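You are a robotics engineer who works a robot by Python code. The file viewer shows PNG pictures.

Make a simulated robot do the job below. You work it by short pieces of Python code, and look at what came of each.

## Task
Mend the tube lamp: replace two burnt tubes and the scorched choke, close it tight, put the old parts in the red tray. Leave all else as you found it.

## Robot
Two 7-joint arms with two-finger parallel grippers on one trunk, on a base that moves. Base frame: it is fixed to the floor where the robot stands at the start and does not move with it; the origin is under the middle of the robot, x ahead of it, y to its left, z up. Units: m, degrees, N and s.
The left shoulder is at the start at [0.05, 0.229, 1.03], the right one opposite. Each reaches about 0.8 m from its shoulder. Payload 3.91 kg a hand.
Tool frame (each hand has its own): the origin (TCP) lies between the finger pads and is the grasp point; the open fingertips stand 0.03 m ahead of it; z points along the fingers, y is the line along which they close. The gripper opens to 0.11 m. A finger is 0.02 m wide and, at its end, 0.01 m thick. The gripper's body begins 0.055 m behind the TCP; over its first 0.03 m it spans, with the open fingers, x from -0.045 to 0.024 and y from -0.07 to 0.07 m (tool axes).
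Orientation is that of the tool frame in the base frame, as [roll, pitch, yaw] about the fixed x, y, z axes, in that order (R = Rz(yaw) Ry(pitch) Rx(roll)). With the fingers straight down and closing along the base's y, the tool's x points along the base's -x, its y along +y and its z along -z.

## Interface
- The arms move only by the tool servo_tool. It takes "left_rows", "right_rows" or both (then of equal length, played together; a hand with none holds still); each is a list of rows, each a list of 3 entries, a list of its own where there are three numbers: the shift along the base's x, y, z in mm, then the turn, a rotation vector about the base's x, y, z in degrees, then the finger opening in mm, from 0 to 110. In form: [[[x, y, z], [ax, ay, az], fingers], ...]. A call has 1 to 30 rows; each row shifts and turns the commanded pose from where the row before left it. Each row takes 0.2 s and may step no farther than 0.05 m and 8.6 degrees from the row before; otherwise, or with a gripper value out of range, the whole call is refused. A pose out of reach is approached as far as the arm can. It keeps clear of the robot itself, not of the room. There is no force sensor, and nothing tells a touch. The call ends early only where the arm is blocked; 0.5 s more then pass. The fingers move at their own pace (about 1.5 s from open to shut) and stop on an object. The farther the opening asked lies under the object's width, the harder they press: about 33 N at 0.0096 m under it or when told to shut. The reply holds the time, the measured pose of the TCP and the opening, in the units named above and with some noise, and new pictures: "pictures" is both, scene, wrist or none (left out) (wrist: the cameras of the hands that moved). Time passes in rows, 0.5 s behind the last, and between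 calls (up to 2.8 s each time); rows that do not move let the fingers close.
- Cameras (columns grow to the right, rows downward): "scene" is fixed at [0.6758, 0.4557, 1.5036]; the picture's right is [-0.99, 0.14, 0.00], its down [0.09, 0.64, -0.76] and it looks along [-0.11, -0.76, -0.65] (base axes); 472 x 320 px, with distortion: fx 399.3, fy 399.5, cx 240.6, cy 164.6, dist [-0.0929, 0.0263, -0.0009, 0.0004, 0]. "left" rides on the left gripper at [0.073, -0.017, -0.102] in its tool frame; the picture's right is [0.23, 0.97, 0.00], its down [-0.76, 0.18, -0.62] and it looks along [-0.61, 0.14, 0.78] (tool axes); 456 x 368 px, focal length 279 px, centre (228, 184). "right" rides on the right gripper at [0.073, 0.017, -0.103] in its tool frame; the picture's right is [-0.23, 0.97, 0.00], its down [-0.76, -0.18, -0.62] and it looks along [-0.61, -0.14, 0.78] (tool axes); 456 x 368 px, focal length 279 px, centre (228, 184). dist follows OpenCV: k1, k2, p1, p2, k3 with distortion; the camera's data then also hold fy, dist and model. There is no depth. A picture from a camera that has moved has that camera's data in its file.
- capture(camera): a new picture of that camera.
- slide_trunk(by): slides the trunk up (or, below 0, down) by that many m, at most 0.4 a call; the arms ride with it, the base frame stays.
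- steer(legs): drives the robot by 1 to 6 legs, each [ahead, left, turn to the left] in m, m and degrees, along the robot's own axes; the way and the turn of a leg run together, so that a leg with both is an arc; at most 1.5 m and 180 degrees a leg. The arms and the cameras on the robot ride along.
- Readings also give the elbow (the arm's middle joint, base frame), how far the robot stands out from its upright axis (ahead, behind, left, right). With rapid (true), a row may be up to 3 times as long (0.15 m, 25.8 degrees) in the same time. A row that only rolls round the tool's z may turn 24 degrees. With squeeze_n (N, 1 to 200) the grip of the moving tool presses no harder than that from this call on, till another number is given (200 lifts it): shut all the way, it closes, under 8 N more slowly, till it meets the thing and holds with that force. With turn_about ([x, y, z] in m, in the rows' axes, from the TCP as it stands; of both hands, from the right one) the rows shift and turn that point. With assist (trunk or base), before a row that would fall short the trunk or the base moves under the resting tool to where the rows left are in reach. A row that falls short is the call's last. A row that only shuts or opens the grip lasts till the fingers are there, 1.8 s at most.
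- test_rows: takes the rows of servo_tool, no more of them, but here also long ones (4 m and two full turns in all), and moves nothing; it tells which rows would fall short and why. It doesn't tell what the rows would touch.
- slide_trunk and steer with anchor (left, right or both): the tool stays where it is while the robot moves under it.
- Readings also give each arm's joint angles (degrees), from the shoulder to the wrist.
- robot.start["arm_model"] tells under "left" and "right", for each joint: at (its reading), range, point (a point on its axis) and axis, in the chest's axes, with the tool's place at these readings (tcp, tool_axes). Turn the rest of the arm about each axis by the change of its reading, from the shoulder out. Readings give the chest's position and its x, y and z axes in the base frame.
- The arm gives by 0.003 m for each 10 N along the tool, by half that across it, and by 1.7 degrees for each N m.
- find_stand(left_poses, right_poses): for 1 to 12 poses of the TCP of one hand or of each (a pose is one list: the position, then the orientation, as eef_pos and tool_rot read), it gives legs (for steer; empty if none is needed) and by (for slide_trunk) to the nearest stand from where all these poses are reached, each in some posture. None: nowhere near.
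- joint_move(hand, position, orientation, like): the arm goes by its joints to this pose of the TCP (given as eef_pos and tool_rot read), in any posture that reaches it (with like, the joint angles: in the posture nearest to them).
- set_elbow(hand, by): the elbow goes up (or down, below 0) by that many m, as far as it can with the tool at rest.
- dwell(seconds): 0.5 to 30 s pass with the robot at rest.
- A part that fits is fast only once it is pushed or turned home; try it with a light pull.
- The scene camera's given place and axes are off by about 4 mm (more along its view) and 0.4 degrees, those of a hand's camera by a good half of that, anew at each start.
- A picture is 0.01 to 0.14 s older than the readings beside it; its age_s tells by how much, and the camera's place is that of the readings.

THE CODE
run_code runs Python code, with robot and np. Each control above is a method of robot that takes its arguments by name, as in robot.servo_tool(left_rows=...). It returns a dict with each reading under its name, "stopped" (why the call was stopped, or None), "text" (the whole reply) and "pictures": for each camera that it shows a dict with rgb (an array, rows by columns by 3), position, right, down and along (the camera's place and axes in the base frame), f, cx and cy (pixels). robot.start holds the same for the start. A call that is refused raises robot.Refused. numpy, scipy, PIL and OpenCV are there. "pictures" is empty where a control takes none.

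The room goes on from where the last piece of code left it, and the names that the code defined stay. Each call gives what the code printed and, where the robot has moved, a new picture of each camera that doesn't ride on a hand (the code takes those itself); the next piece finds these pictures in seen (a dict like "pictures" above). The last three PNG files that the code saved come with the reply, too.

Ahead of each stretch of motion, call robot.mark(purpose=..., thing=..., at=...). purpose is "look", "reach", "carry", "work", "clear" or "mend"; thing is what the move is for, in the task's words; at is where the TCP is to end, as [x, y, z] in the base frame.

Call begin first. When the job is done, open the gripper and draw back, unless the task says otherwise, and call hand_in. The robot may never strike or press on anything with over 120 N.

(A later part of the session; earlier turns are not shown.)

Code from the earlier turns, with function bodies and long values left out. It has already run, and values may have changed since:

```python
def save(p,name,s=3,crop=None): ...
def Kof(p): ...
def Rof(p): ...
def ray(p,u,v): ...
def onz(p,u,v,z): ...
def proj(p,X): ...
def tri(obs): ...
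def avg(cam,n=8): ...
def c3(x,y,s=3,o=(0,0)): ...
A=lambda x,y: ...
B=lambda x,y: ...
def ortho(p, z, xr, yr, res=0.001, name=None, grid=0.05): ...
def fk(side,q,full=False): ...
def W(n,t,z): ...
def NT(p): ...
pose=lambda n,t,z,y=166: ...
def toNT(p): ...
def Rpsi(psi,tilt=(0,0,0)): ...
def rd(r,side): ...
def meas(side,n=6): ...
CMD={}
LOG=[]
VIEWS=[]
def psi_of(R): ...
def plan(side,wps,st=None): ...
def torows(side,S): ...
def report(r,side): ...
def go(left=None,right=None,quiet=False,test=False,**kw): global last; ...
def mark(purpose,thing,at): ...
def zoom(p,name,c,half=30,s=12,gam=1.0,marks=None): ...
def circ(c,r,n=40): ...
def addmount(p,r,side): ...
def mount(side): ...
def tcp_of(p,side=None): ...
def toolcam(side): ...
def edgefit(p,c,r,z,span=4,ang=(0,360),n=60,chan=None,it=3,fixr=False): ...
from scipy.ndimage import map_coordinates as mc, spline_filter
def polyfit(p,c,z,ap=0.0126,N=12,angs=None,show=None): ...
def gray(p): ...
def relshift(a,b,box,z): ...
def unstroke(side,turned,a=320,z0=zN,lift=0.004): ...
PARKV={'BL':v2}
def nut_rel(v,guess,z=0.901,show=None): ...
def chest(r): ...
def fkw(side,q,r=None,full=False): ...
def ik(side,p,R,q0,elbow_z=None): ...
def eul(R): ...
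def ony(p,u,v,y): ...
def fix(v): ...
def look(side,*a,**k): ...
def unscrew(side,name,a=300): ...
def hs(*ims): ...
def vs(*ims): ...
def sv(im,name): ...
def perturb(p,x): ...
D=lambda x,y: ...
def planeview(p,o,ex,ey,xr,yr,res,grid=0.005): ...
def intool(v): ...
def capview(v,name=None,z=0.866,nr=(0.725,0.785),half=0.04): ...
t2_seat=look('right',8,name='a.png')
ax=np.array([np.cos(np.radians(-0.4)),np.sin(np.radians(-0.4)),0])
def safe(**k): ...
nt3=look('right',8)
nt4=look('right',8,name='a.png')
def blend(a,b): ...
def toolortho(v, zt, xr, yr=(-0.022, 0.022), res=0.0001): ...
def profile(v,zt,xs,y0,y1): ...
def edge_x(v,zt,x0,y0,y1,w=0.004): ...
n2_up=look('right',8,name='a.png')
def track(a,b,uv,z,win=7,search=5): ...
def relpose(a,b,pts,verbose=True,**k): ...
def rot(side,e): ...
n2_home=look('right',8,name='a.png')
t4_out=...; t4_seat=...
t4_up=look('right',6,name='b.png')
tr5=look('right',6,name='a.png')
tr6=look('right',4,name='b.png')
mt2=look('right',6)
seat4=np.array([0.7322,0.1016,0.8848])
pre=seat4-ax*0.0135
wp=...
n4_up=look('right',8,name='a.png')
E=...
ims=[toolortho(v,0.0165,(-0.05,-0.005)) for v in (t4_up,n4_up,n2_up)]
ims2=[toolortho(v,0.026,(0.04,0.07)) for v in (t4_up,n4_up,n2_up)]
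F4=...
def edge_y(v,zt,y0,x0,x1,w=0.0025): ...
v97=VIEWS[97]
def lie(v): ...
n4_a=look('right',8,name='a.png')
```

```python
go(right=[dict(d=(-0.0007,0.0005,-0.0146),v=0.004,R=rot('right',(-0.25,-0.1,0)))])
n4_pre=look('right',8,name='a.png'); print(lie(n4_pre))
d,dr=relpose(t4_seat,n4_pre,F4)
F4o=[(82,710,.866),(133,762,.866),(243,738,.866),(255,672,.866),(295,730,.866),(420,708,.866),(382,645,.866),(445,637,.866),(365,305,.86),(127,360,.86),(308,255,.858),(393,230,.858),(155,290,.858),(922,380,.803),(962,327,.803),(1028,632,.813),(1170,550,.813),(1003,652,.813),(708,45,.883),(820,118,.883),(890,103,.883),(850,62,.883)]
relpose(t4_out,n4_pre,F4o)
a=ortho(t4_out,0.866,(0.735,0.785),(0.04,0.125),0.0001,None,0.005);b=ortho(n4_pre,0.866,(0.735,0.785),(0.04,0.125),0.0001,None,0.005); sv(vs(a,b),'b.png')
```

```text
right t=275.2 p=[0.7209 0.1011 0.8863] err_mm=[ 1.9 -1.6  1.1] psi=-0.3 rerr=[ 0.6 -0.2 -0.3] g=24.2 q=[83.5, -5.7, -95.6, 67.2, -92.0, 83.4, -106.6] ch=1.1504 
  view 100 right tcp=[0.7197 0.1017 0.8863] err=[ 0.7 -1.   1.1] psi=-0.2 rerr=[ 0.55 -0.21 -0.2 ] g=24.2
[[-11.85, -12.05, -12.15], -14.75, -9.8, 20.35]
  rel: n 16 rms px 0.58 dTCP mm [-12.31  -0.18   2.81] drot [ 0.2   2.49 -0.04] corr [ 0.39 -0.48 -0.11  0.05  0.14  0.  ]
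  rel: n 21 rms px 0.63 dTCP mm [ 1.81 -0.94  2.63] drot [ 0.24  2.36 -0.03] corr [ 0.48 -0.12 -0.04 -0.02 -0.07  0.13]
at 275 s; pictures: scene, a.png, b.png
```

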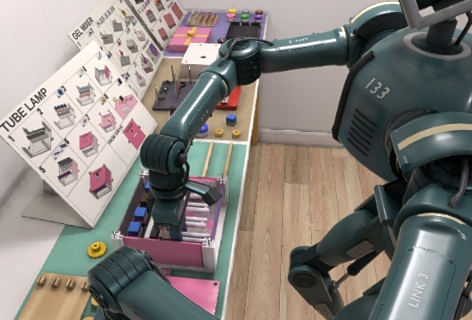

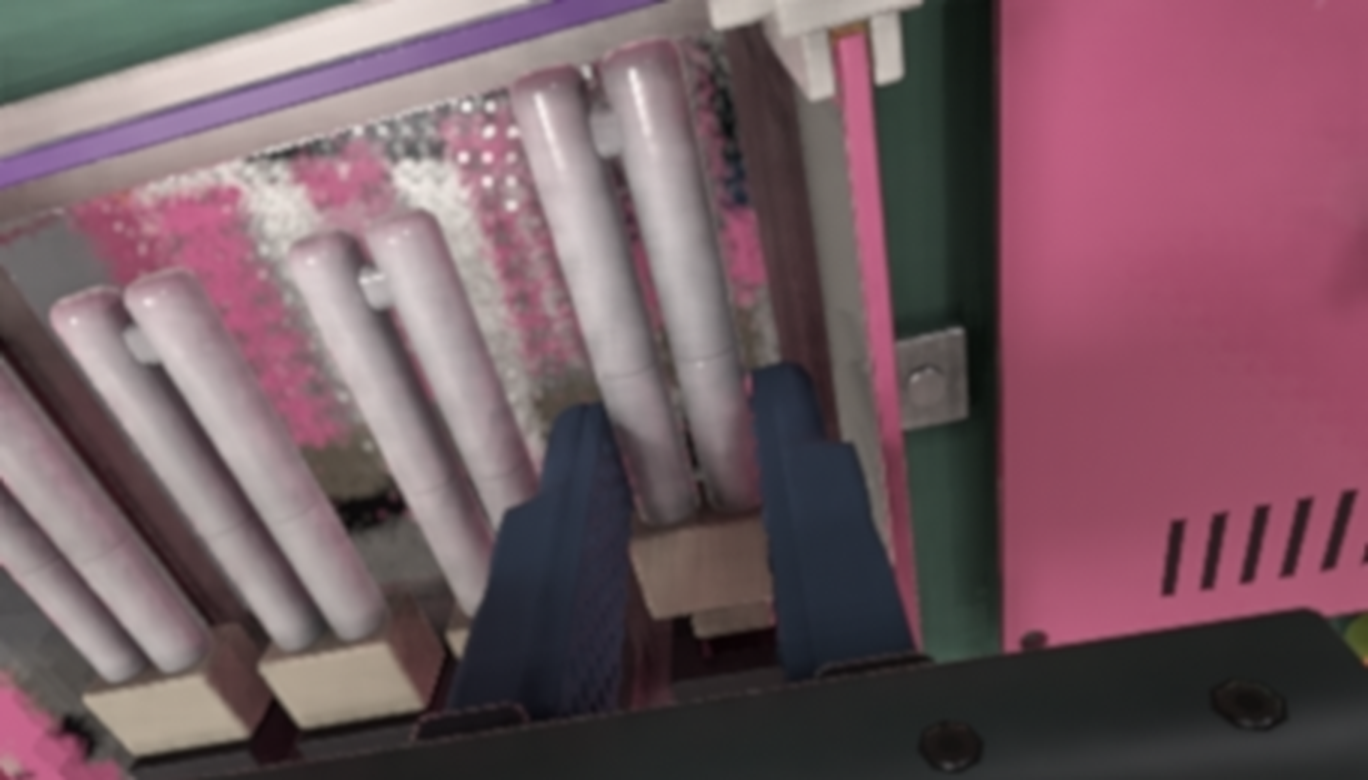

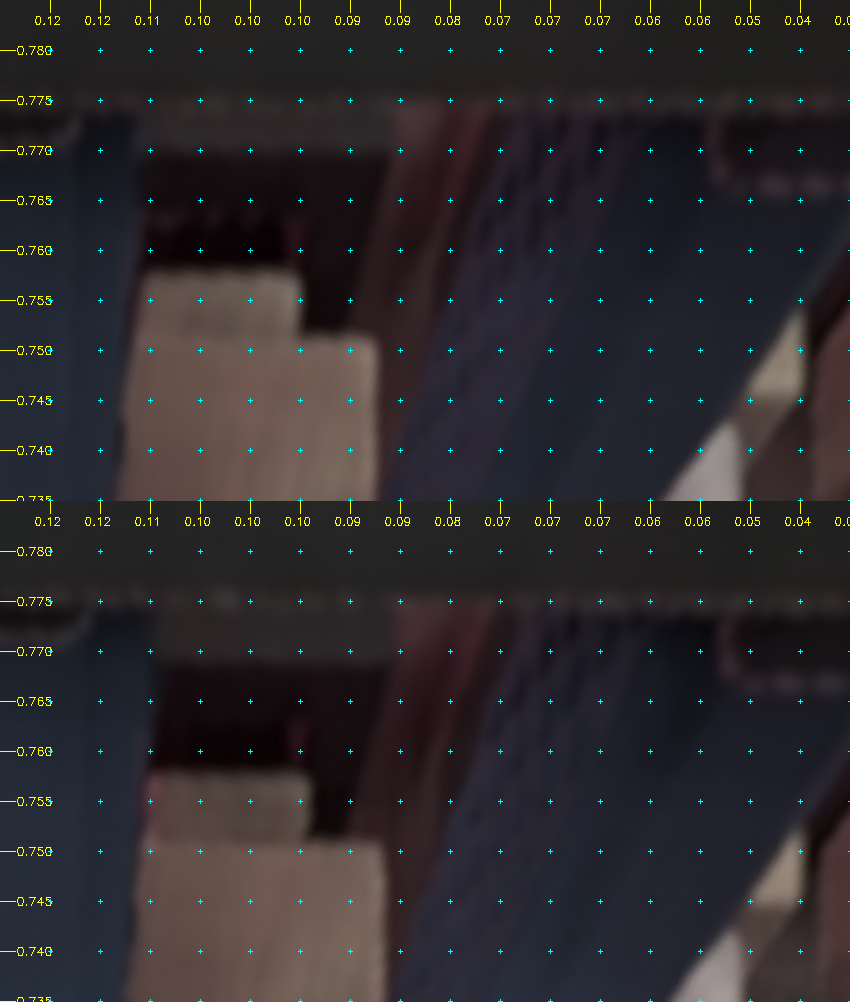

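```python
mark('work','second new tube',seat4)
go(right=[dict(d=ax*0.008+np.array([0,0.0002,0]),v=0.002,R=rot('right',(-0.15,0,0)))])
n4_in=look('right',8,name='a.png'); print(lie(n4_in))
d,dr=relpose(t4_seat,n4_in,F4)
```

```text
right t=276.9 p=[0.7269 0.102  0.8862] err_mm=[-0.1 -0.9  1. ] psi=-0.2 rerr=[ 0.2 -0.1 -0.1] g=24.2 q=[83.5, -6.6, -95.7, 64.6, -91.9, 83.8, -108.3] ch=1.1504 
  view 101 right tcp=[0.7283 0.1014 0.8868] err=[ 1.3 -1.5  1.6] psi=-0.2 rerr=[ 0.22 -0.16 -0.15] g=24.2
[[-11.9, -12.05, -12.15], -14.8, -9.8, 20.3]
  rel: n 18 rms px 0.73 dTCP mm [-4.73  0.25  2.57] drot [-0.3   2.49 -0.04] corr [-0.72  0.33 -0.9   0.03  0.1  -0.03]
at 277 s; pictures: scene, a.png
```

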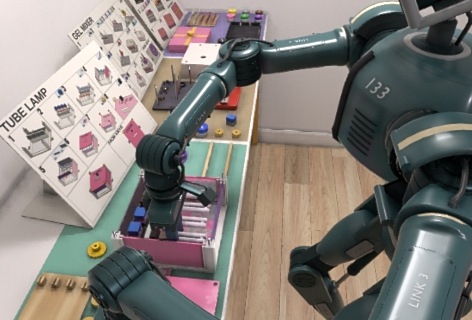

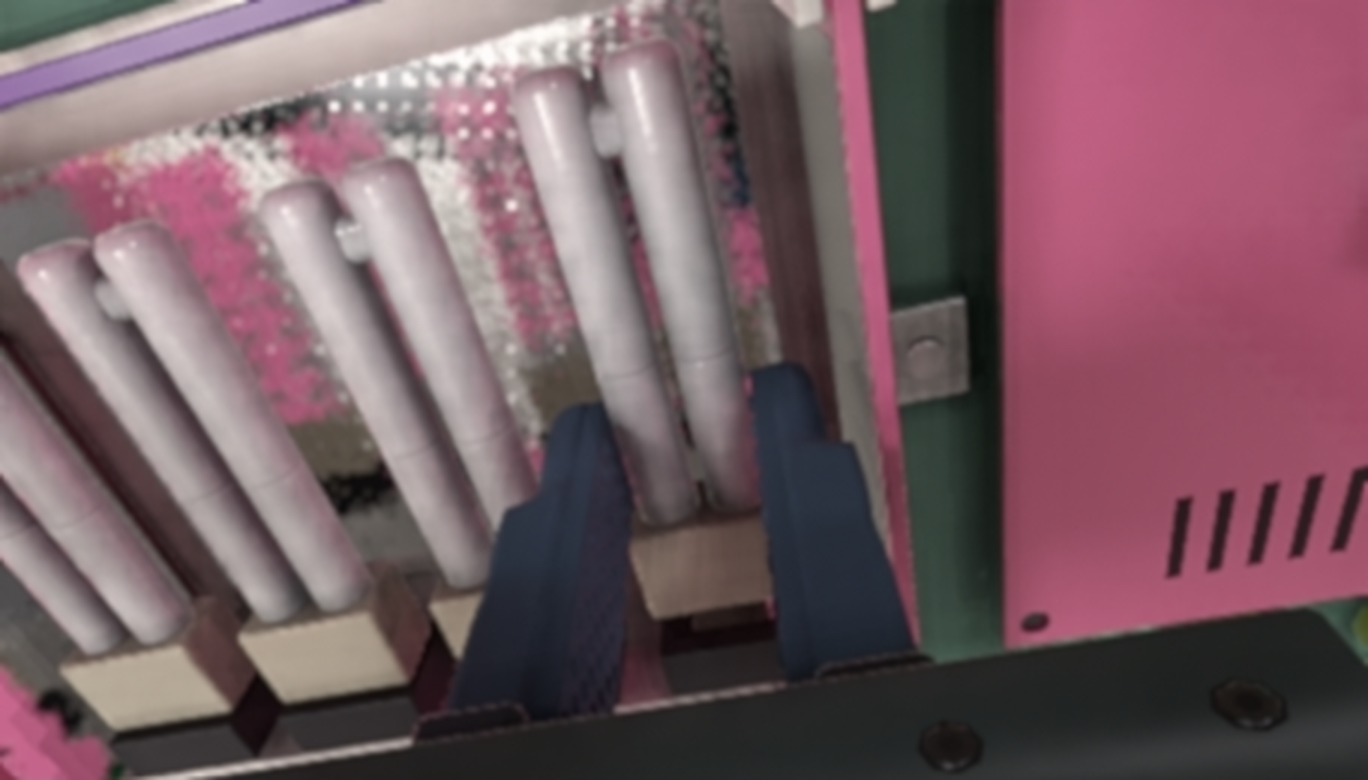

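```python
go(right=[dict(d=ax*0.0087+np.array([0,-0.0002,0.0001]),v=0.002),dict(n=1)])
n4_home=look('right',8,name='a.png'); print(lie(n4_home))
d,dr=relpose(t4_seat,n4_home,F4)
ortho(n4_home,0.866,(0.66,0.79),(-0.045,0.135),0.00014,'b.png',0.01);
```

```text
right t=278.2 p=[0.7332 0.1018 0.8862] err_mm=[-2.5 -0.8  0.9] psi=-0.1 rerr=[ 0.3  0.3 -0. ] g=24.2 q=[83.5, -7.3, -95.5, 62.2, -91.3, 84.0, -110.2] ch=1.1512 
  view 102 right tcp=[0.7318 0.1012 0.8866] err=[-3.9 -1.4  1.3] psi=-0.1 rerr=[ 0.19  0.31 -0.05] g=24.2
[[-11.95, -12.05, -12.2], -14.8, -9.8, 20.25]
  rel: n 17 rms px 0.65 dTCP mm [1.09 0.25 3.38] drot [-0.18  2.77  0.05] corr [ 1.27  0.26 -0.11  0.18 -0.1  -0.05]
at 278 s; pictures: scene, a.png, b.png
```

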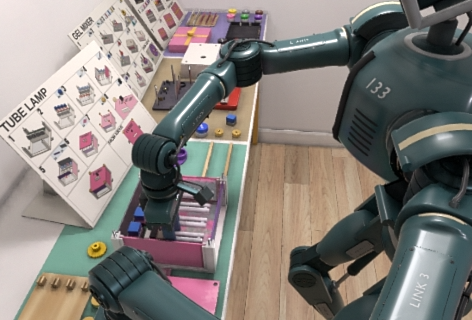

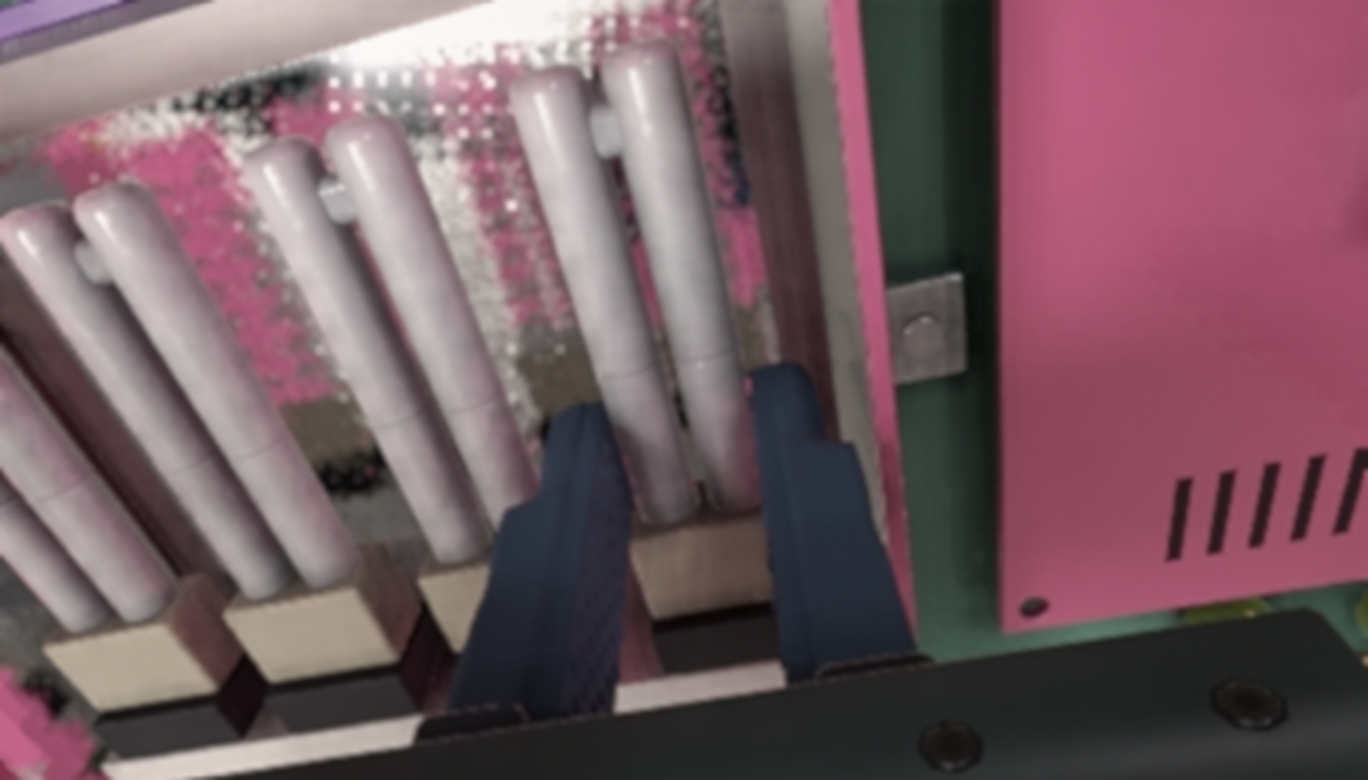

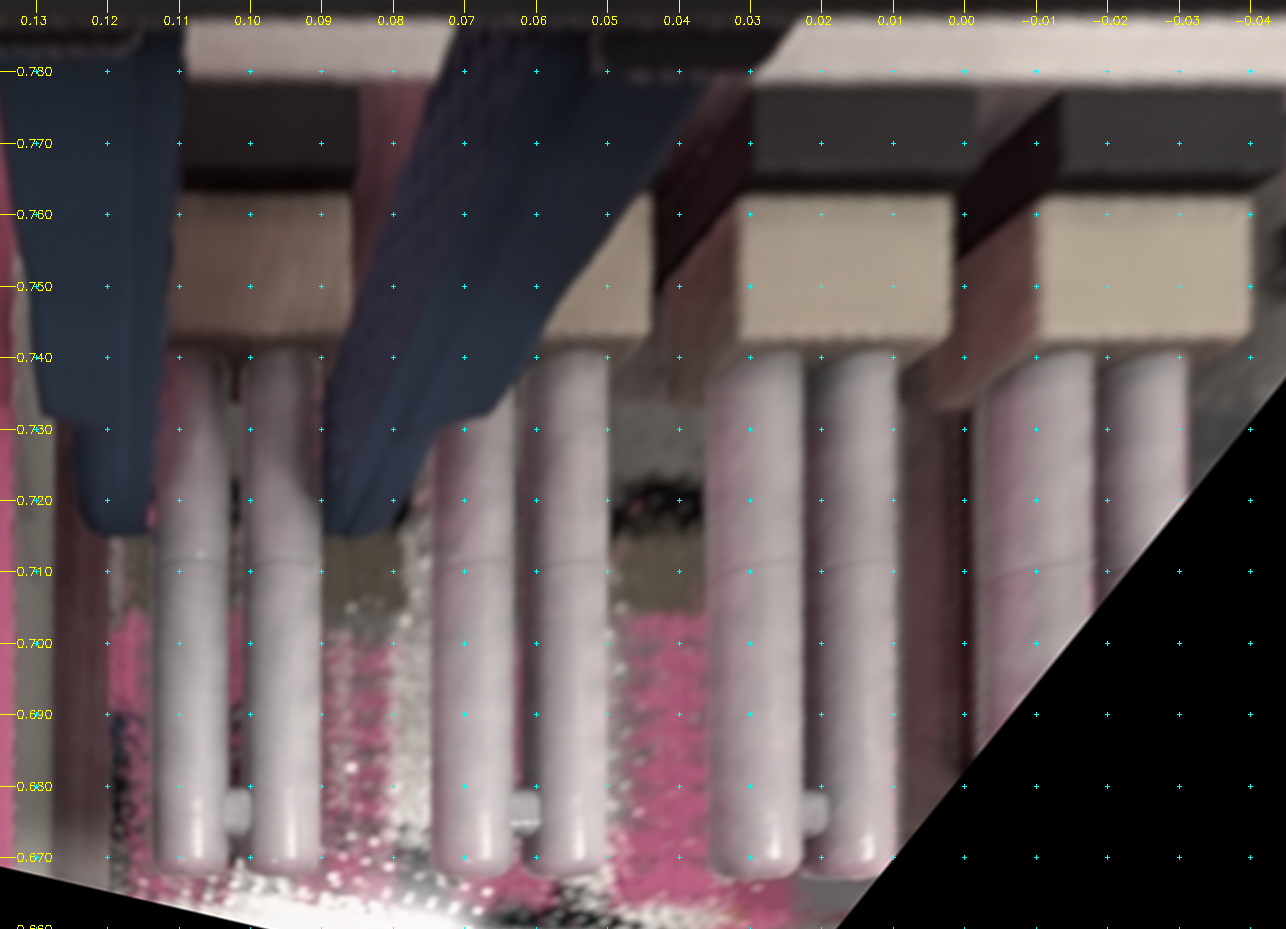

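```python
go(right=[dict(d=-ax*0.0038,v=0.002),dict(n=1)])
n4_pull=look('right',8); print(lie(n4_pull))
F4h=[(47,648,.866),(100,712,.866),(218,692,.866),(225,612,.866),(270,684,.866),(400,660,.866),(358,585,.866),(420,575,.866),(340,200,.86),(95,263,.86),(285,142,.858),(368,120,.858),(115,188,.858),(922,333,.803),(962,275,.803),(1033,606,.813),(1180,520,.813)]
d,dr=relpose(n4_home,n4_pull,F4h)
if d[0]>-0.0005:
    mark('clear','second new tube',seat4+[0,0,0.04])
    go(right=[dict(g=29.5,gnow=1),dict(d=(0,0,0.012),v=0.006)],quiet=True)
    mark('reach','scorched choke',(0.813,0.0168,0.894))
    wp=[dict(d=(0,0,0.03),v=0.016,soft=1),dict(p=(0.77,0.06,0.95),v=0.025,R=Rpsi(-0.45),soft=1),dict(p=(0.811,0.018,0.945),v=0.025,soft=1,g=32),dict(p=(0.8125,0.0168,0.922),v=0.012)]
    safe(right=wp); go(right=wp)
    c0=look('right',8,name='a.png')
    capview(c0,'b.png',z=0.876,nr=(0.775,0.845),half=0.06)
```

```text
right t=278.9 p=[0.7332 0.1018 0.8862] err_mm=[ 1.3 -0.8  0.9] psi=-0.1 rerr=[ 0.3  0.1 -0. ] g=24.2 q=[83.5, -7.1, -95.5, 62.6, -91.5, 83.9, -109.8] ch=1.15 
  view 103 right tcp=[0.7318 0.1013 0.8866] err=[-0.1 -1.3  1.3] psi=-0.1 rerr=[ 0.19  0.21 -0.09] g=24.2
[[-11.95, -12.05, -12.2], -14.8, -9.85, 20.35]
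  rel: n 17 rms px 0.1 dTCP mm [-0.02 -0.04  0.01] drot [ 0.05 -0.06 -0.02] corr [ 0.11 -0.26  0.06  0.04  0.04  0.03]
10 rows; every row is in reach
right t=282.7 p=[0.8146 0.0158 0.9227] err_mm=[ 2.1 -1.   0.7] psi=-0.4 rerr=[0.4 0.3 0. ] g=31.1 q=[87.1, 2.2, -93.1, 57.6, -90.4, 85.6, -124.3] ch=1.15 
  view 104 right tcp=[0.8146 0.0153 0.9223] err=[ 2.1 -1.5  0.3] psi=-0.2 rerr=[0.19 0.09 0.24] g=31.1
at 283 s; pictures: scene, a.png, b.png
```

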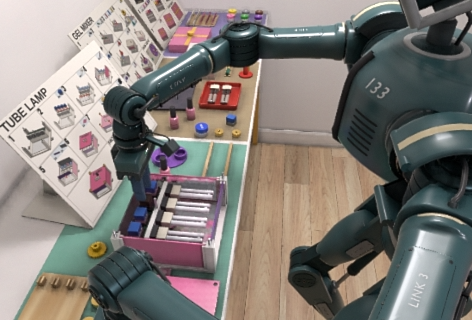

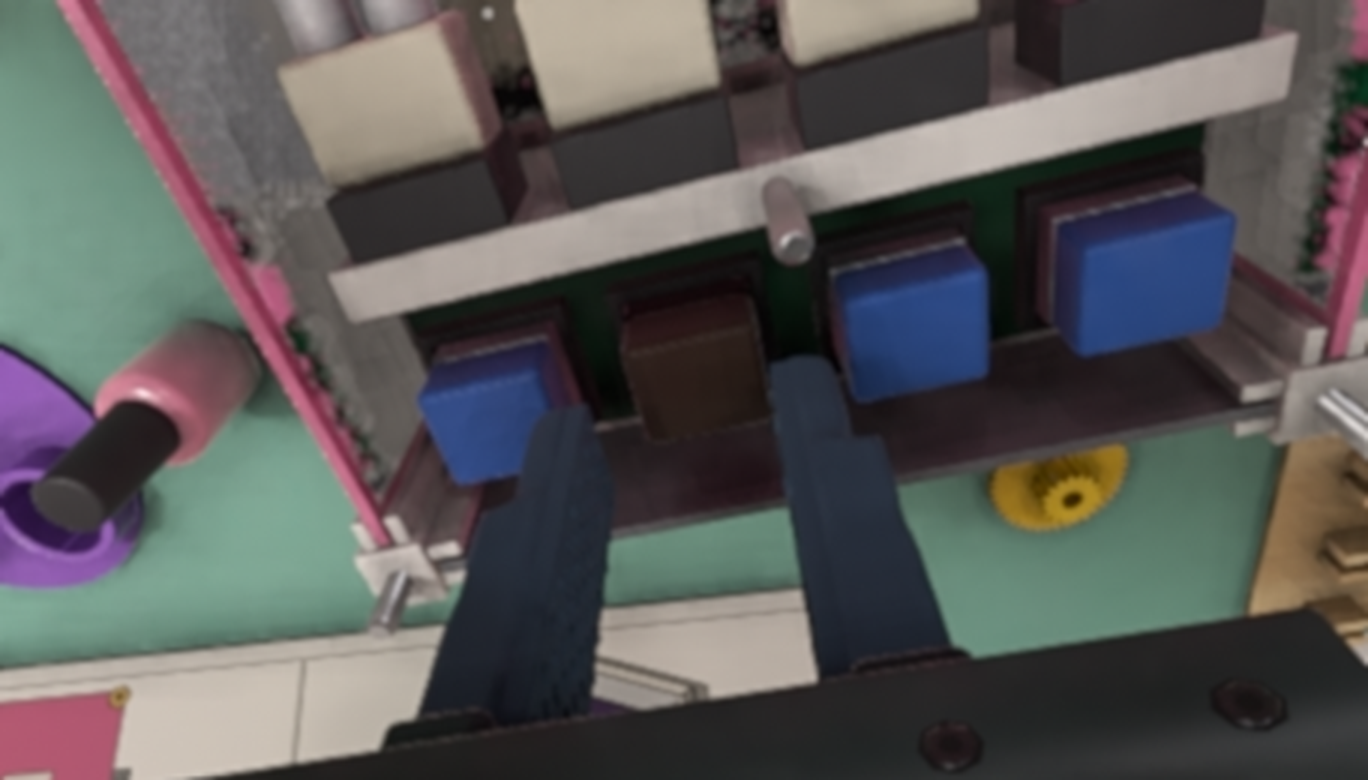

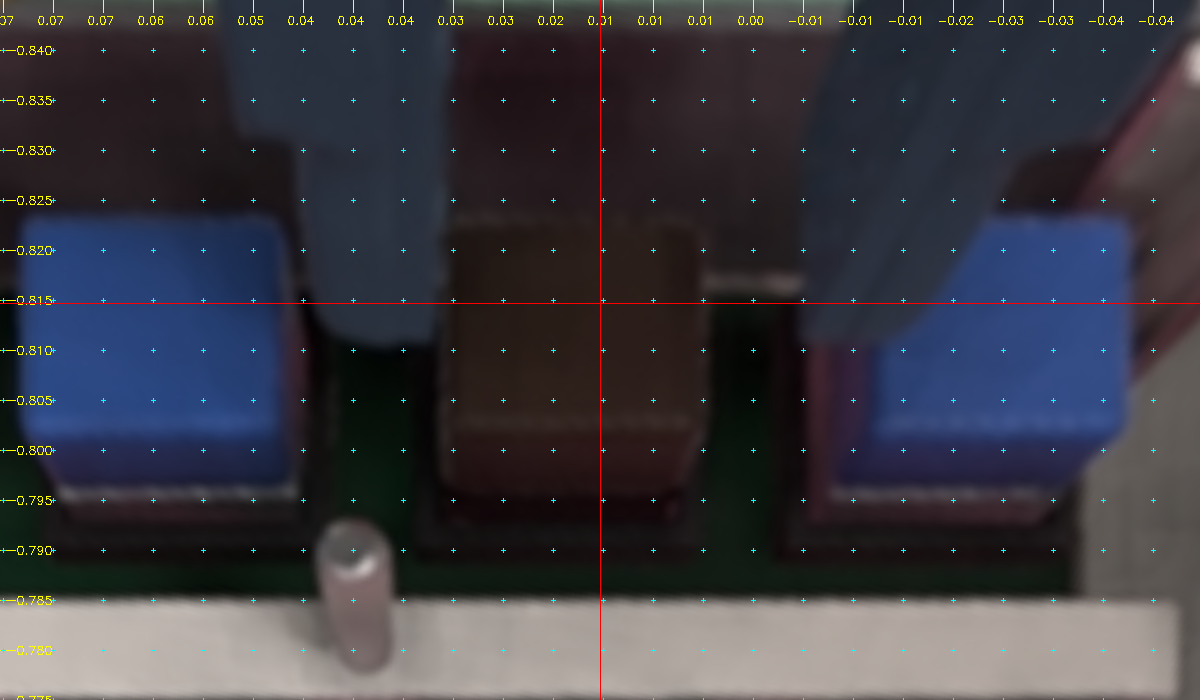

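```python
p=CMD['right']['p']+np.array([-0.0021,0.0021,0])
go(right=[dict(p=(p[0],p[1],0.911),v=0.006,R=rot('right',(-0.2,-0.1,-0.2))),dict(p=(p[0],p[1],0.8965),v=0.004)],quiet=True)
c1=look('right',6)
if c1['tcp'][2]<CMD['right']['p'][2]+0.003:
    go(right=[dict(g=0,gnow=1),dict(n=1)],squeeze_n=200)
    c_seat=look('right',8,name='a.png')
    mark('work','scorched choke',CMD['right']['p']+[0,0,0.02])
    go(right=[dict(d=(0,0,0.018),v=0.003)])
    c_out=look('right',8,name='b.png')
```

```text
view 105 right tcp=[0.8132 0.0183 0.8976] err=[ 2.8 -0.6  1.1] psi=-0.8 rerr=[-0.07  0.12 -0.19] g=31.1
right t=285.3 p=[0.8121 0.0179 0.8976] err_mm=[ 1.7 -1.   1.1] psi=-0.8 rerr=[ 0.5  0.1 -0.1] g=25.1 q=[84.8, 1.7, -94.3, 57.0, -91.7, 83.3, -123.7] ch=1.15 
  view 106 right tcp=[0.812  0.0166 0.8967] err=[ 1.6 -2.3  0.2] psi=-0.7 rerr=[ 0.41  0.2  -0.09] g=25.1
right t=286.8 p=[0.8119 0.0166 0.9157] err_mm=[ 1.5 -2.3  1.2] psi=-0.8 rerr=[ 0.4  0.1 -0.1] g=25.1 q=[86.6, 2.0, -93.5, 57.7, -90.8, 85.0, -123.3] ch=1.15 
  view 107 right tcp=[0.8122 0.017  0.9156] err=[ 1.8 -1.9  1.1] psi=-0.8 rerr=[ 0.39  0.23 -0.1 ] g=25.1
at 287 s; pictures: scene, a.png, b.png
```

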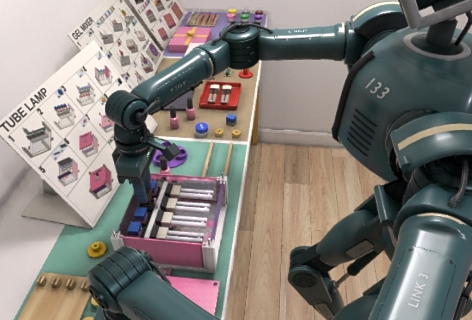

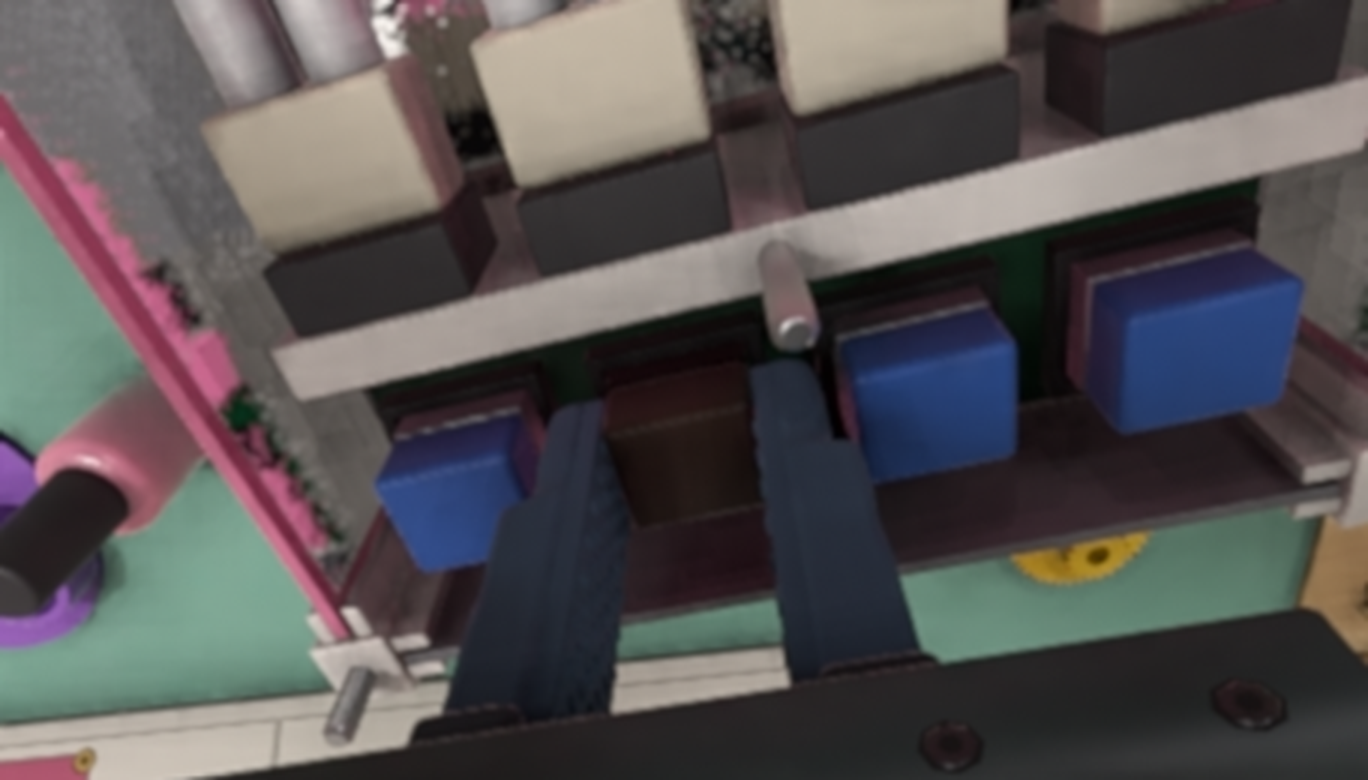

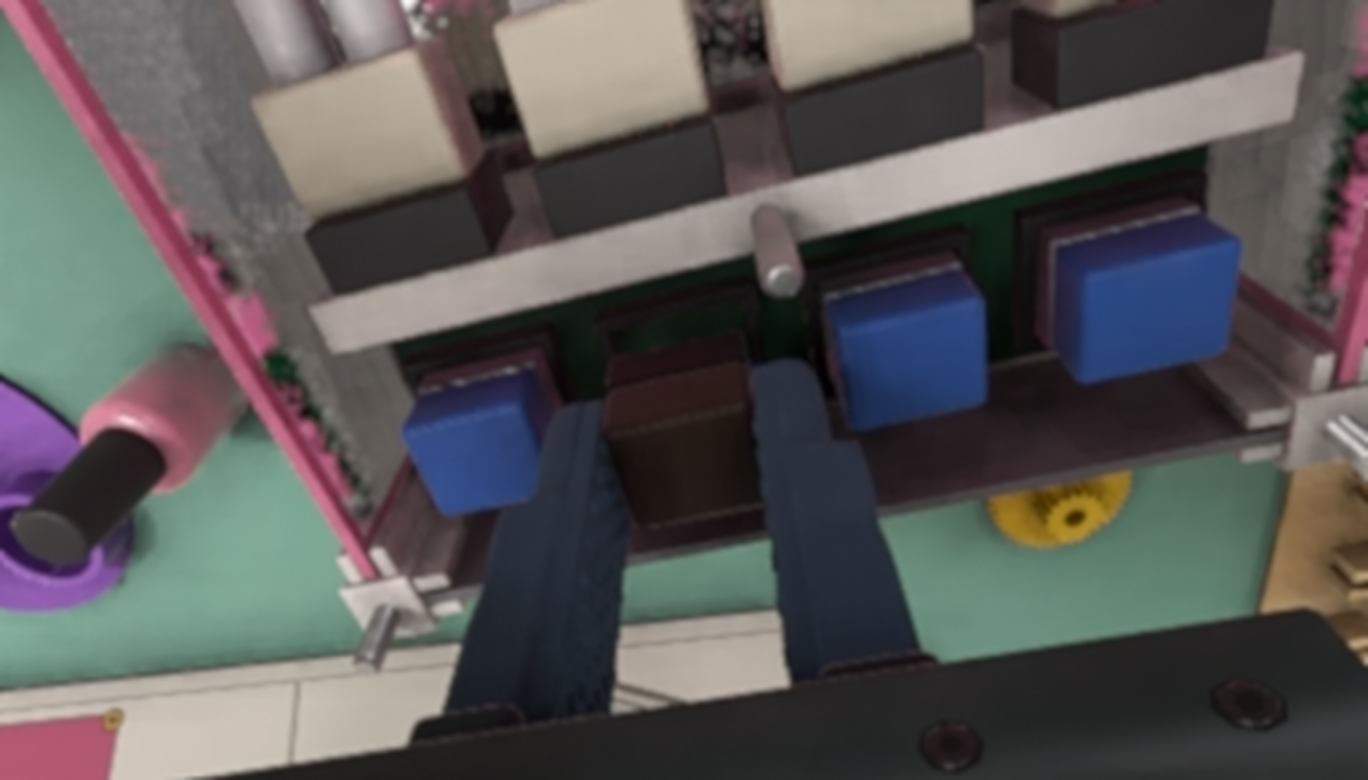

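```python
a=ortho(PARKV['BR_up'],0.825,(0.64,0.71),(-0.43,-0.36),0.0001,None,0.005);b=ortho(PARKV['BR'],0.825,(0.64,0.71),(-0.43,-0.36),0.0001,None,0.005)
sv(hs(a,b),'a.png')
ortho(tr6,0.81,(0.64,0.80),(-0.63,-0.46),0.0002,'b.png',0.01)
wp=[dict(d=(0,0,0.05),v=0.025,soft=1),dict(p=(0.78,-0.06,0.985),v=0.035,soft=1),dict(p=(0.685,-0.44,0.96),v=0.045,soft=1,R=Rpsi(0)),dict(p=(0.681,-0.492,0.91),v=0.03,soft=1),dict(p=(0.681,-0.492,0.848),v=0.02)]
go(right=wp,test=True);
```

```text
21 rows; every row is in reach
at 287 s; pictures: scene, a.png, b.png
```

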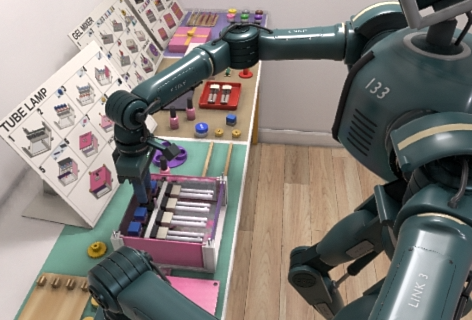

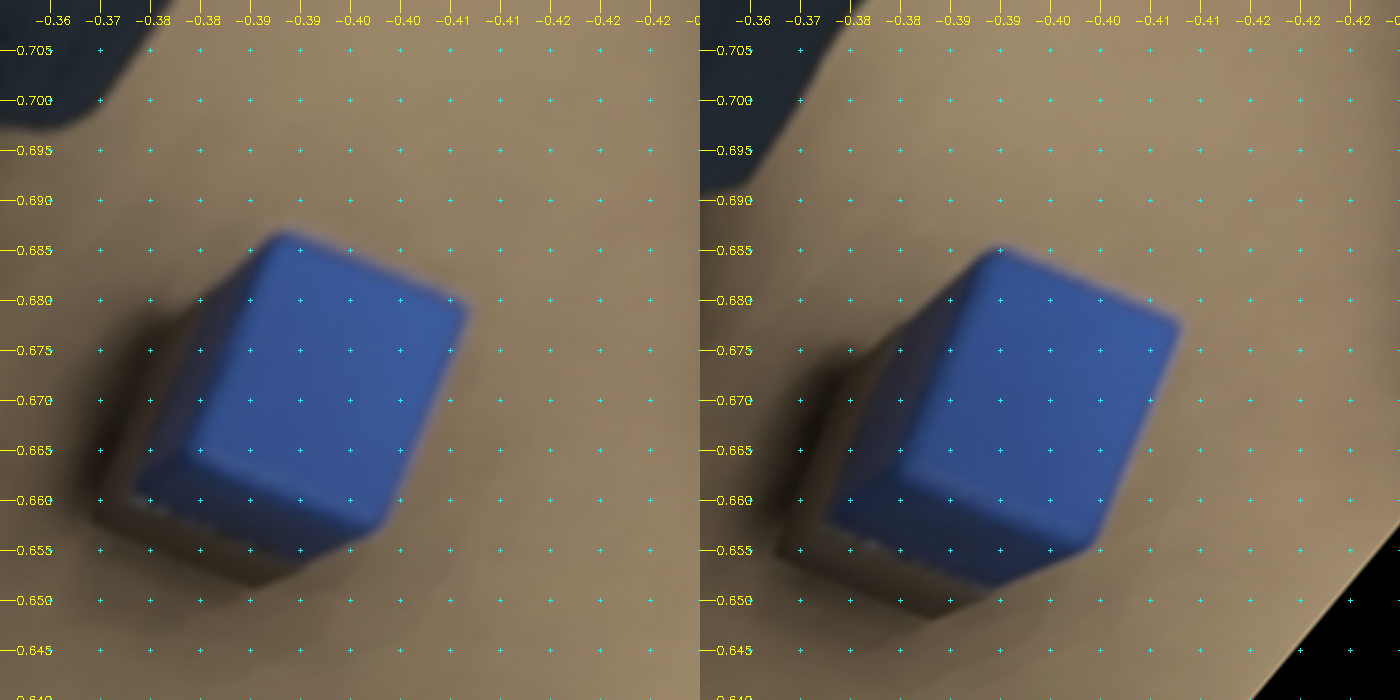

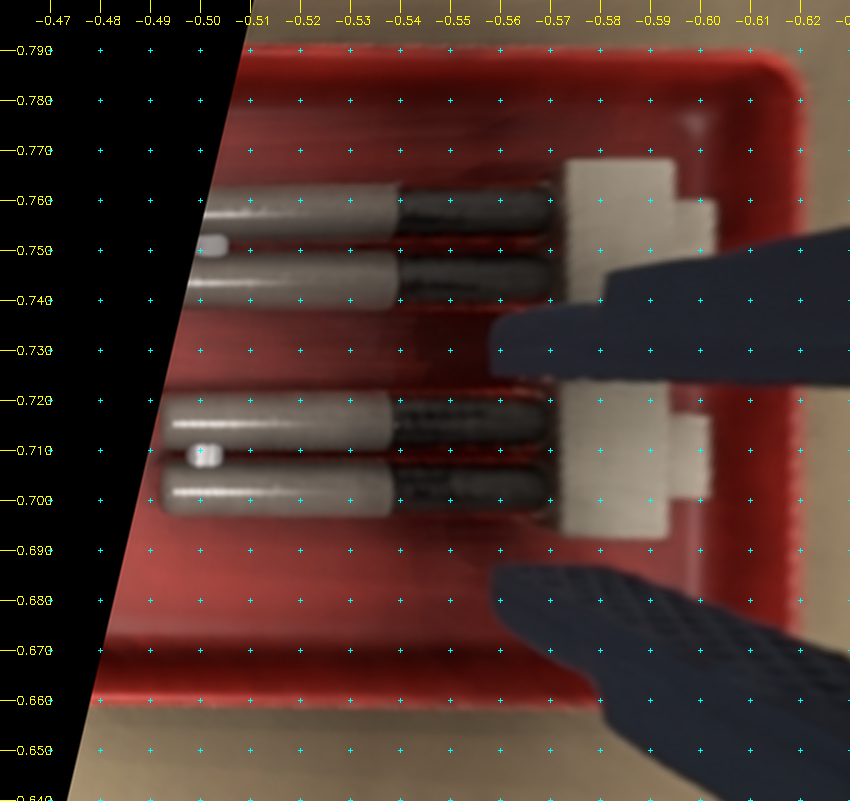

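```python
CMD['right']['p']+=np.array([0.001,-0.0012,0.0005])
mark('carry','scorched choke',(0.6825,-0.498,0.848))
wp=[dict(d=(0,0,0.05),v=0.025,soft=1),dict(p=(0.78,-0.06,0.985),v=0.035,soft=1),dict(p=(0.688,-0.44,0.96),v=0.045,soft=1,R=Rpsi(-1)),dict(p=(0.6825,-0.498,0.91),v=0.03,soft=1),dict(p=(0.6825,-0.498,0.876),v=0.017)]
safe(right=wp+[dict(d=(0,0,-0.03))]); go(right=wp)
tr7=look('right',6,name='a.png')
a=ortho(tr7,0.806,(0.645,0.73),(-0.56,-0.45),0.00015,None,0.005)
b=ortho(tr7,tr7['tcp'][2]-0.047,(0.645,0.73),(-0.56,-0.45),0.00015,None,0.005); sv(hs(a,b),'b.png')
```

```text
20 rows; every row is in reach
right t=291.7 p=[ 0.6828 -0.4976  0.8767] err_mm=[0.3 0.4 0.7] psi=-1.0 rerr=[ 0.2  0.1 -0. ] g=25.1 q=[78.5, 79.7, -92.2, 89.5, -91.8, 76.6, -168.9] ch=1.1534 
  view 108 right tcp=[ 0.6826 -0.499   0.8767] err=[ 0.1 -1.   0.7] psi=-1.0 rerr=[0.12 0.03 0.03] g=25.1
at 292 s; pictures: scene, a.png, b.png
```

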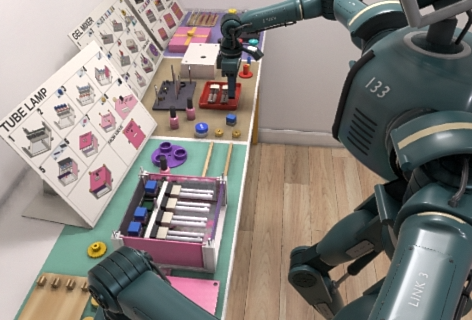

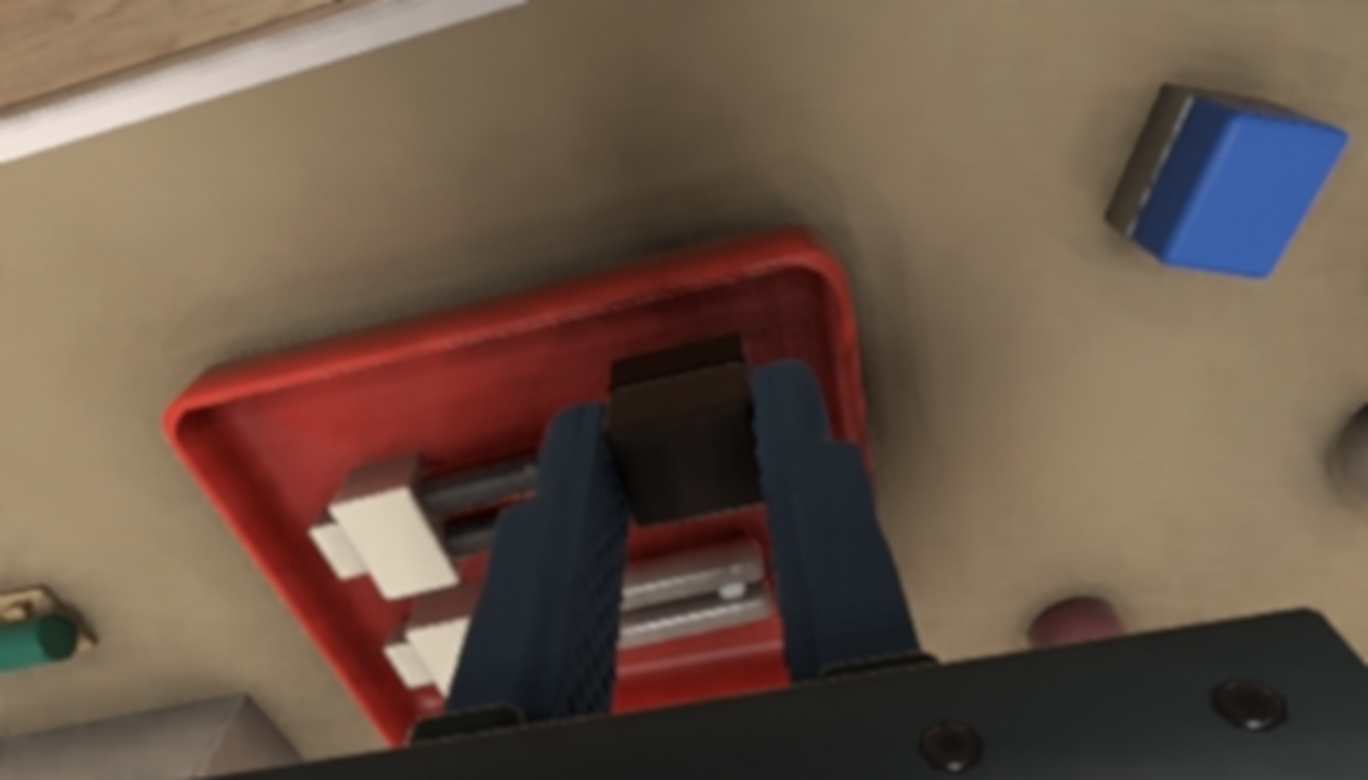

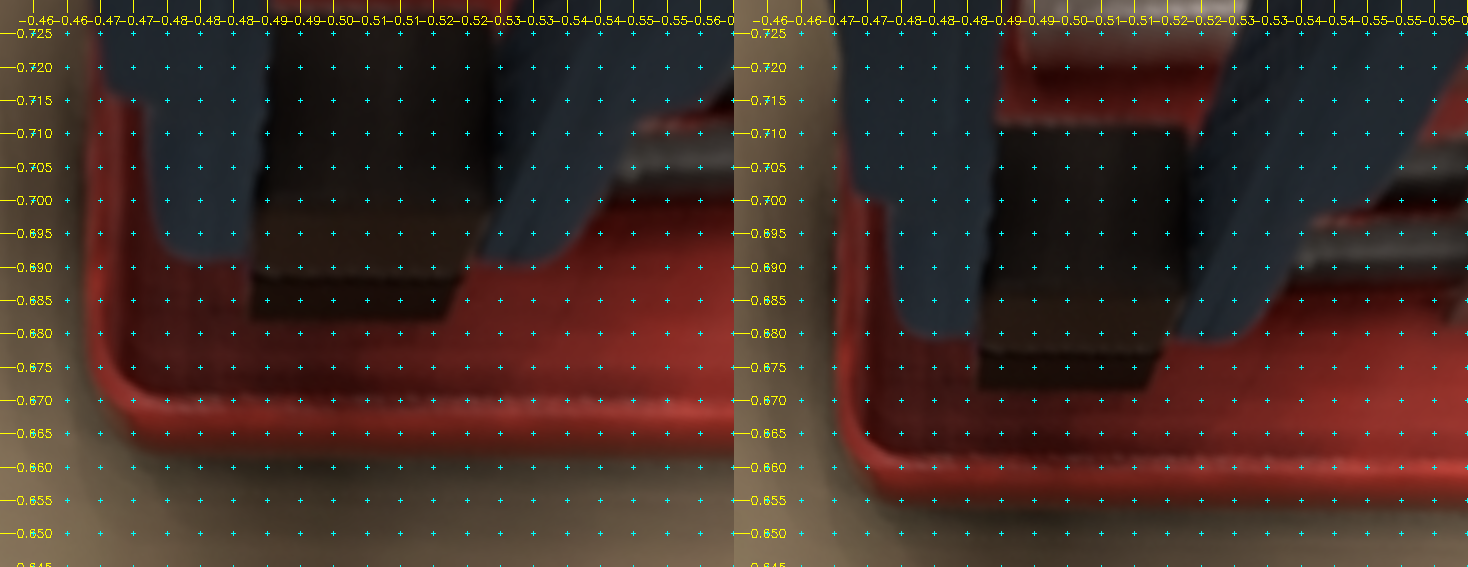

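```python
go(right=[dict(p=(0.6815,-0.4985,0.856),v=0.01),dict(p=(0.6815,-0.4985,0.8462),v=0.0035)],quiet=True); tr8=look('right',4,name='b.png')
```

```text
view 109 right tcp=[ 0.6813 -0.4983  0.8503] err=[-0.2  0.2  4.1] psi=-1.0 rerr=[ 0.23 -0.07  0.03] g=25.1
at 293 s; pictures: scene, b.png
```

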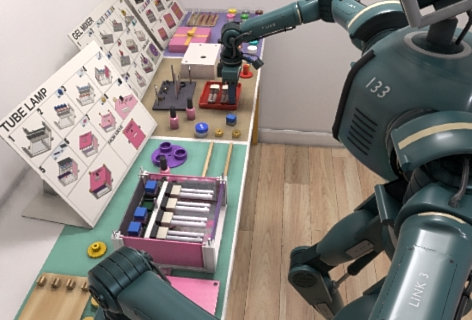

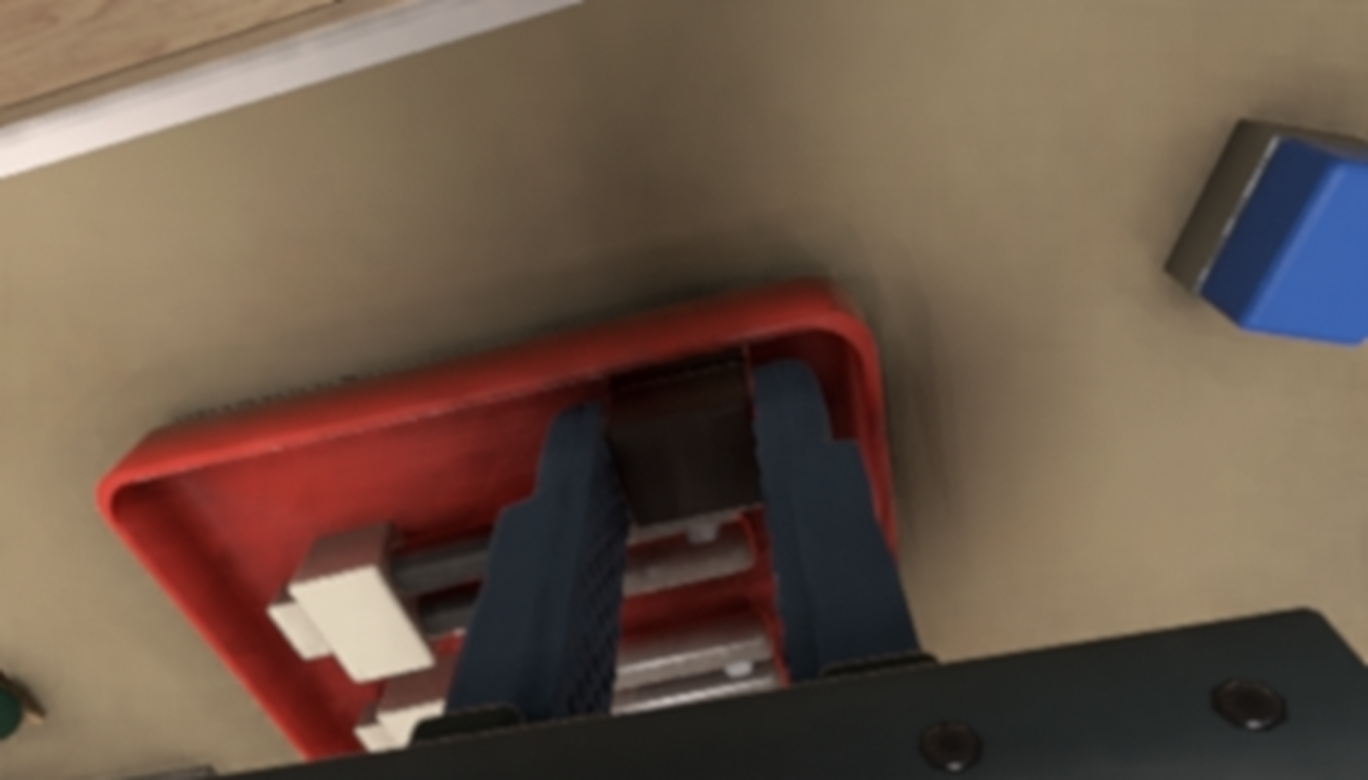

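```python
mark('clear','scorched choke',(0.6815,-0.4985,0.885))
go(right=[dict(d=(0,0,0.003)),dict(g=32,gnow=1)],quiet=True)
mark('reach','new choke',(0.6712,-0.3935,0.846))
wp=[dict(d=(0,0,0.035),v=0.015,soft=1),dict(p=(0.674,-0.41,0.895),turn=-96,av=16,g=40,soft=1),dict(p=(0.6712,-0.3935,0.872),R=Rpsi(-111.5),v=0.012)]
go(right=wp,rapid=True)
k0=look('right',8,name='a.png')
sv(toolortho(k0,k0['tcp'][2]-0.825,(-0.03,0.03),(-0.03,0.03),0.00007),'b.png')
```

```text
right t=297.0 p=[ 0.6708 -0.3937  0.8728] err_mm=[-0.4 -0.2  0.8] psi=-111.5 rerr=[-0.4 -0.1  0. ] g=40.2 q=[78.1, 76.0, -93.0, 105.9, -97.2, 76.9, -37.6] ch=1.1533 
  view 110 right tcp=[ 0.6704 -0.3936  0.8729] err=[-0.8 -0.1  0.9] psi=-111.6 rerr=[-0.29 -0.07 -0.08] g=40.2
at 297 s; pictures: scene, a.png, b.png
```

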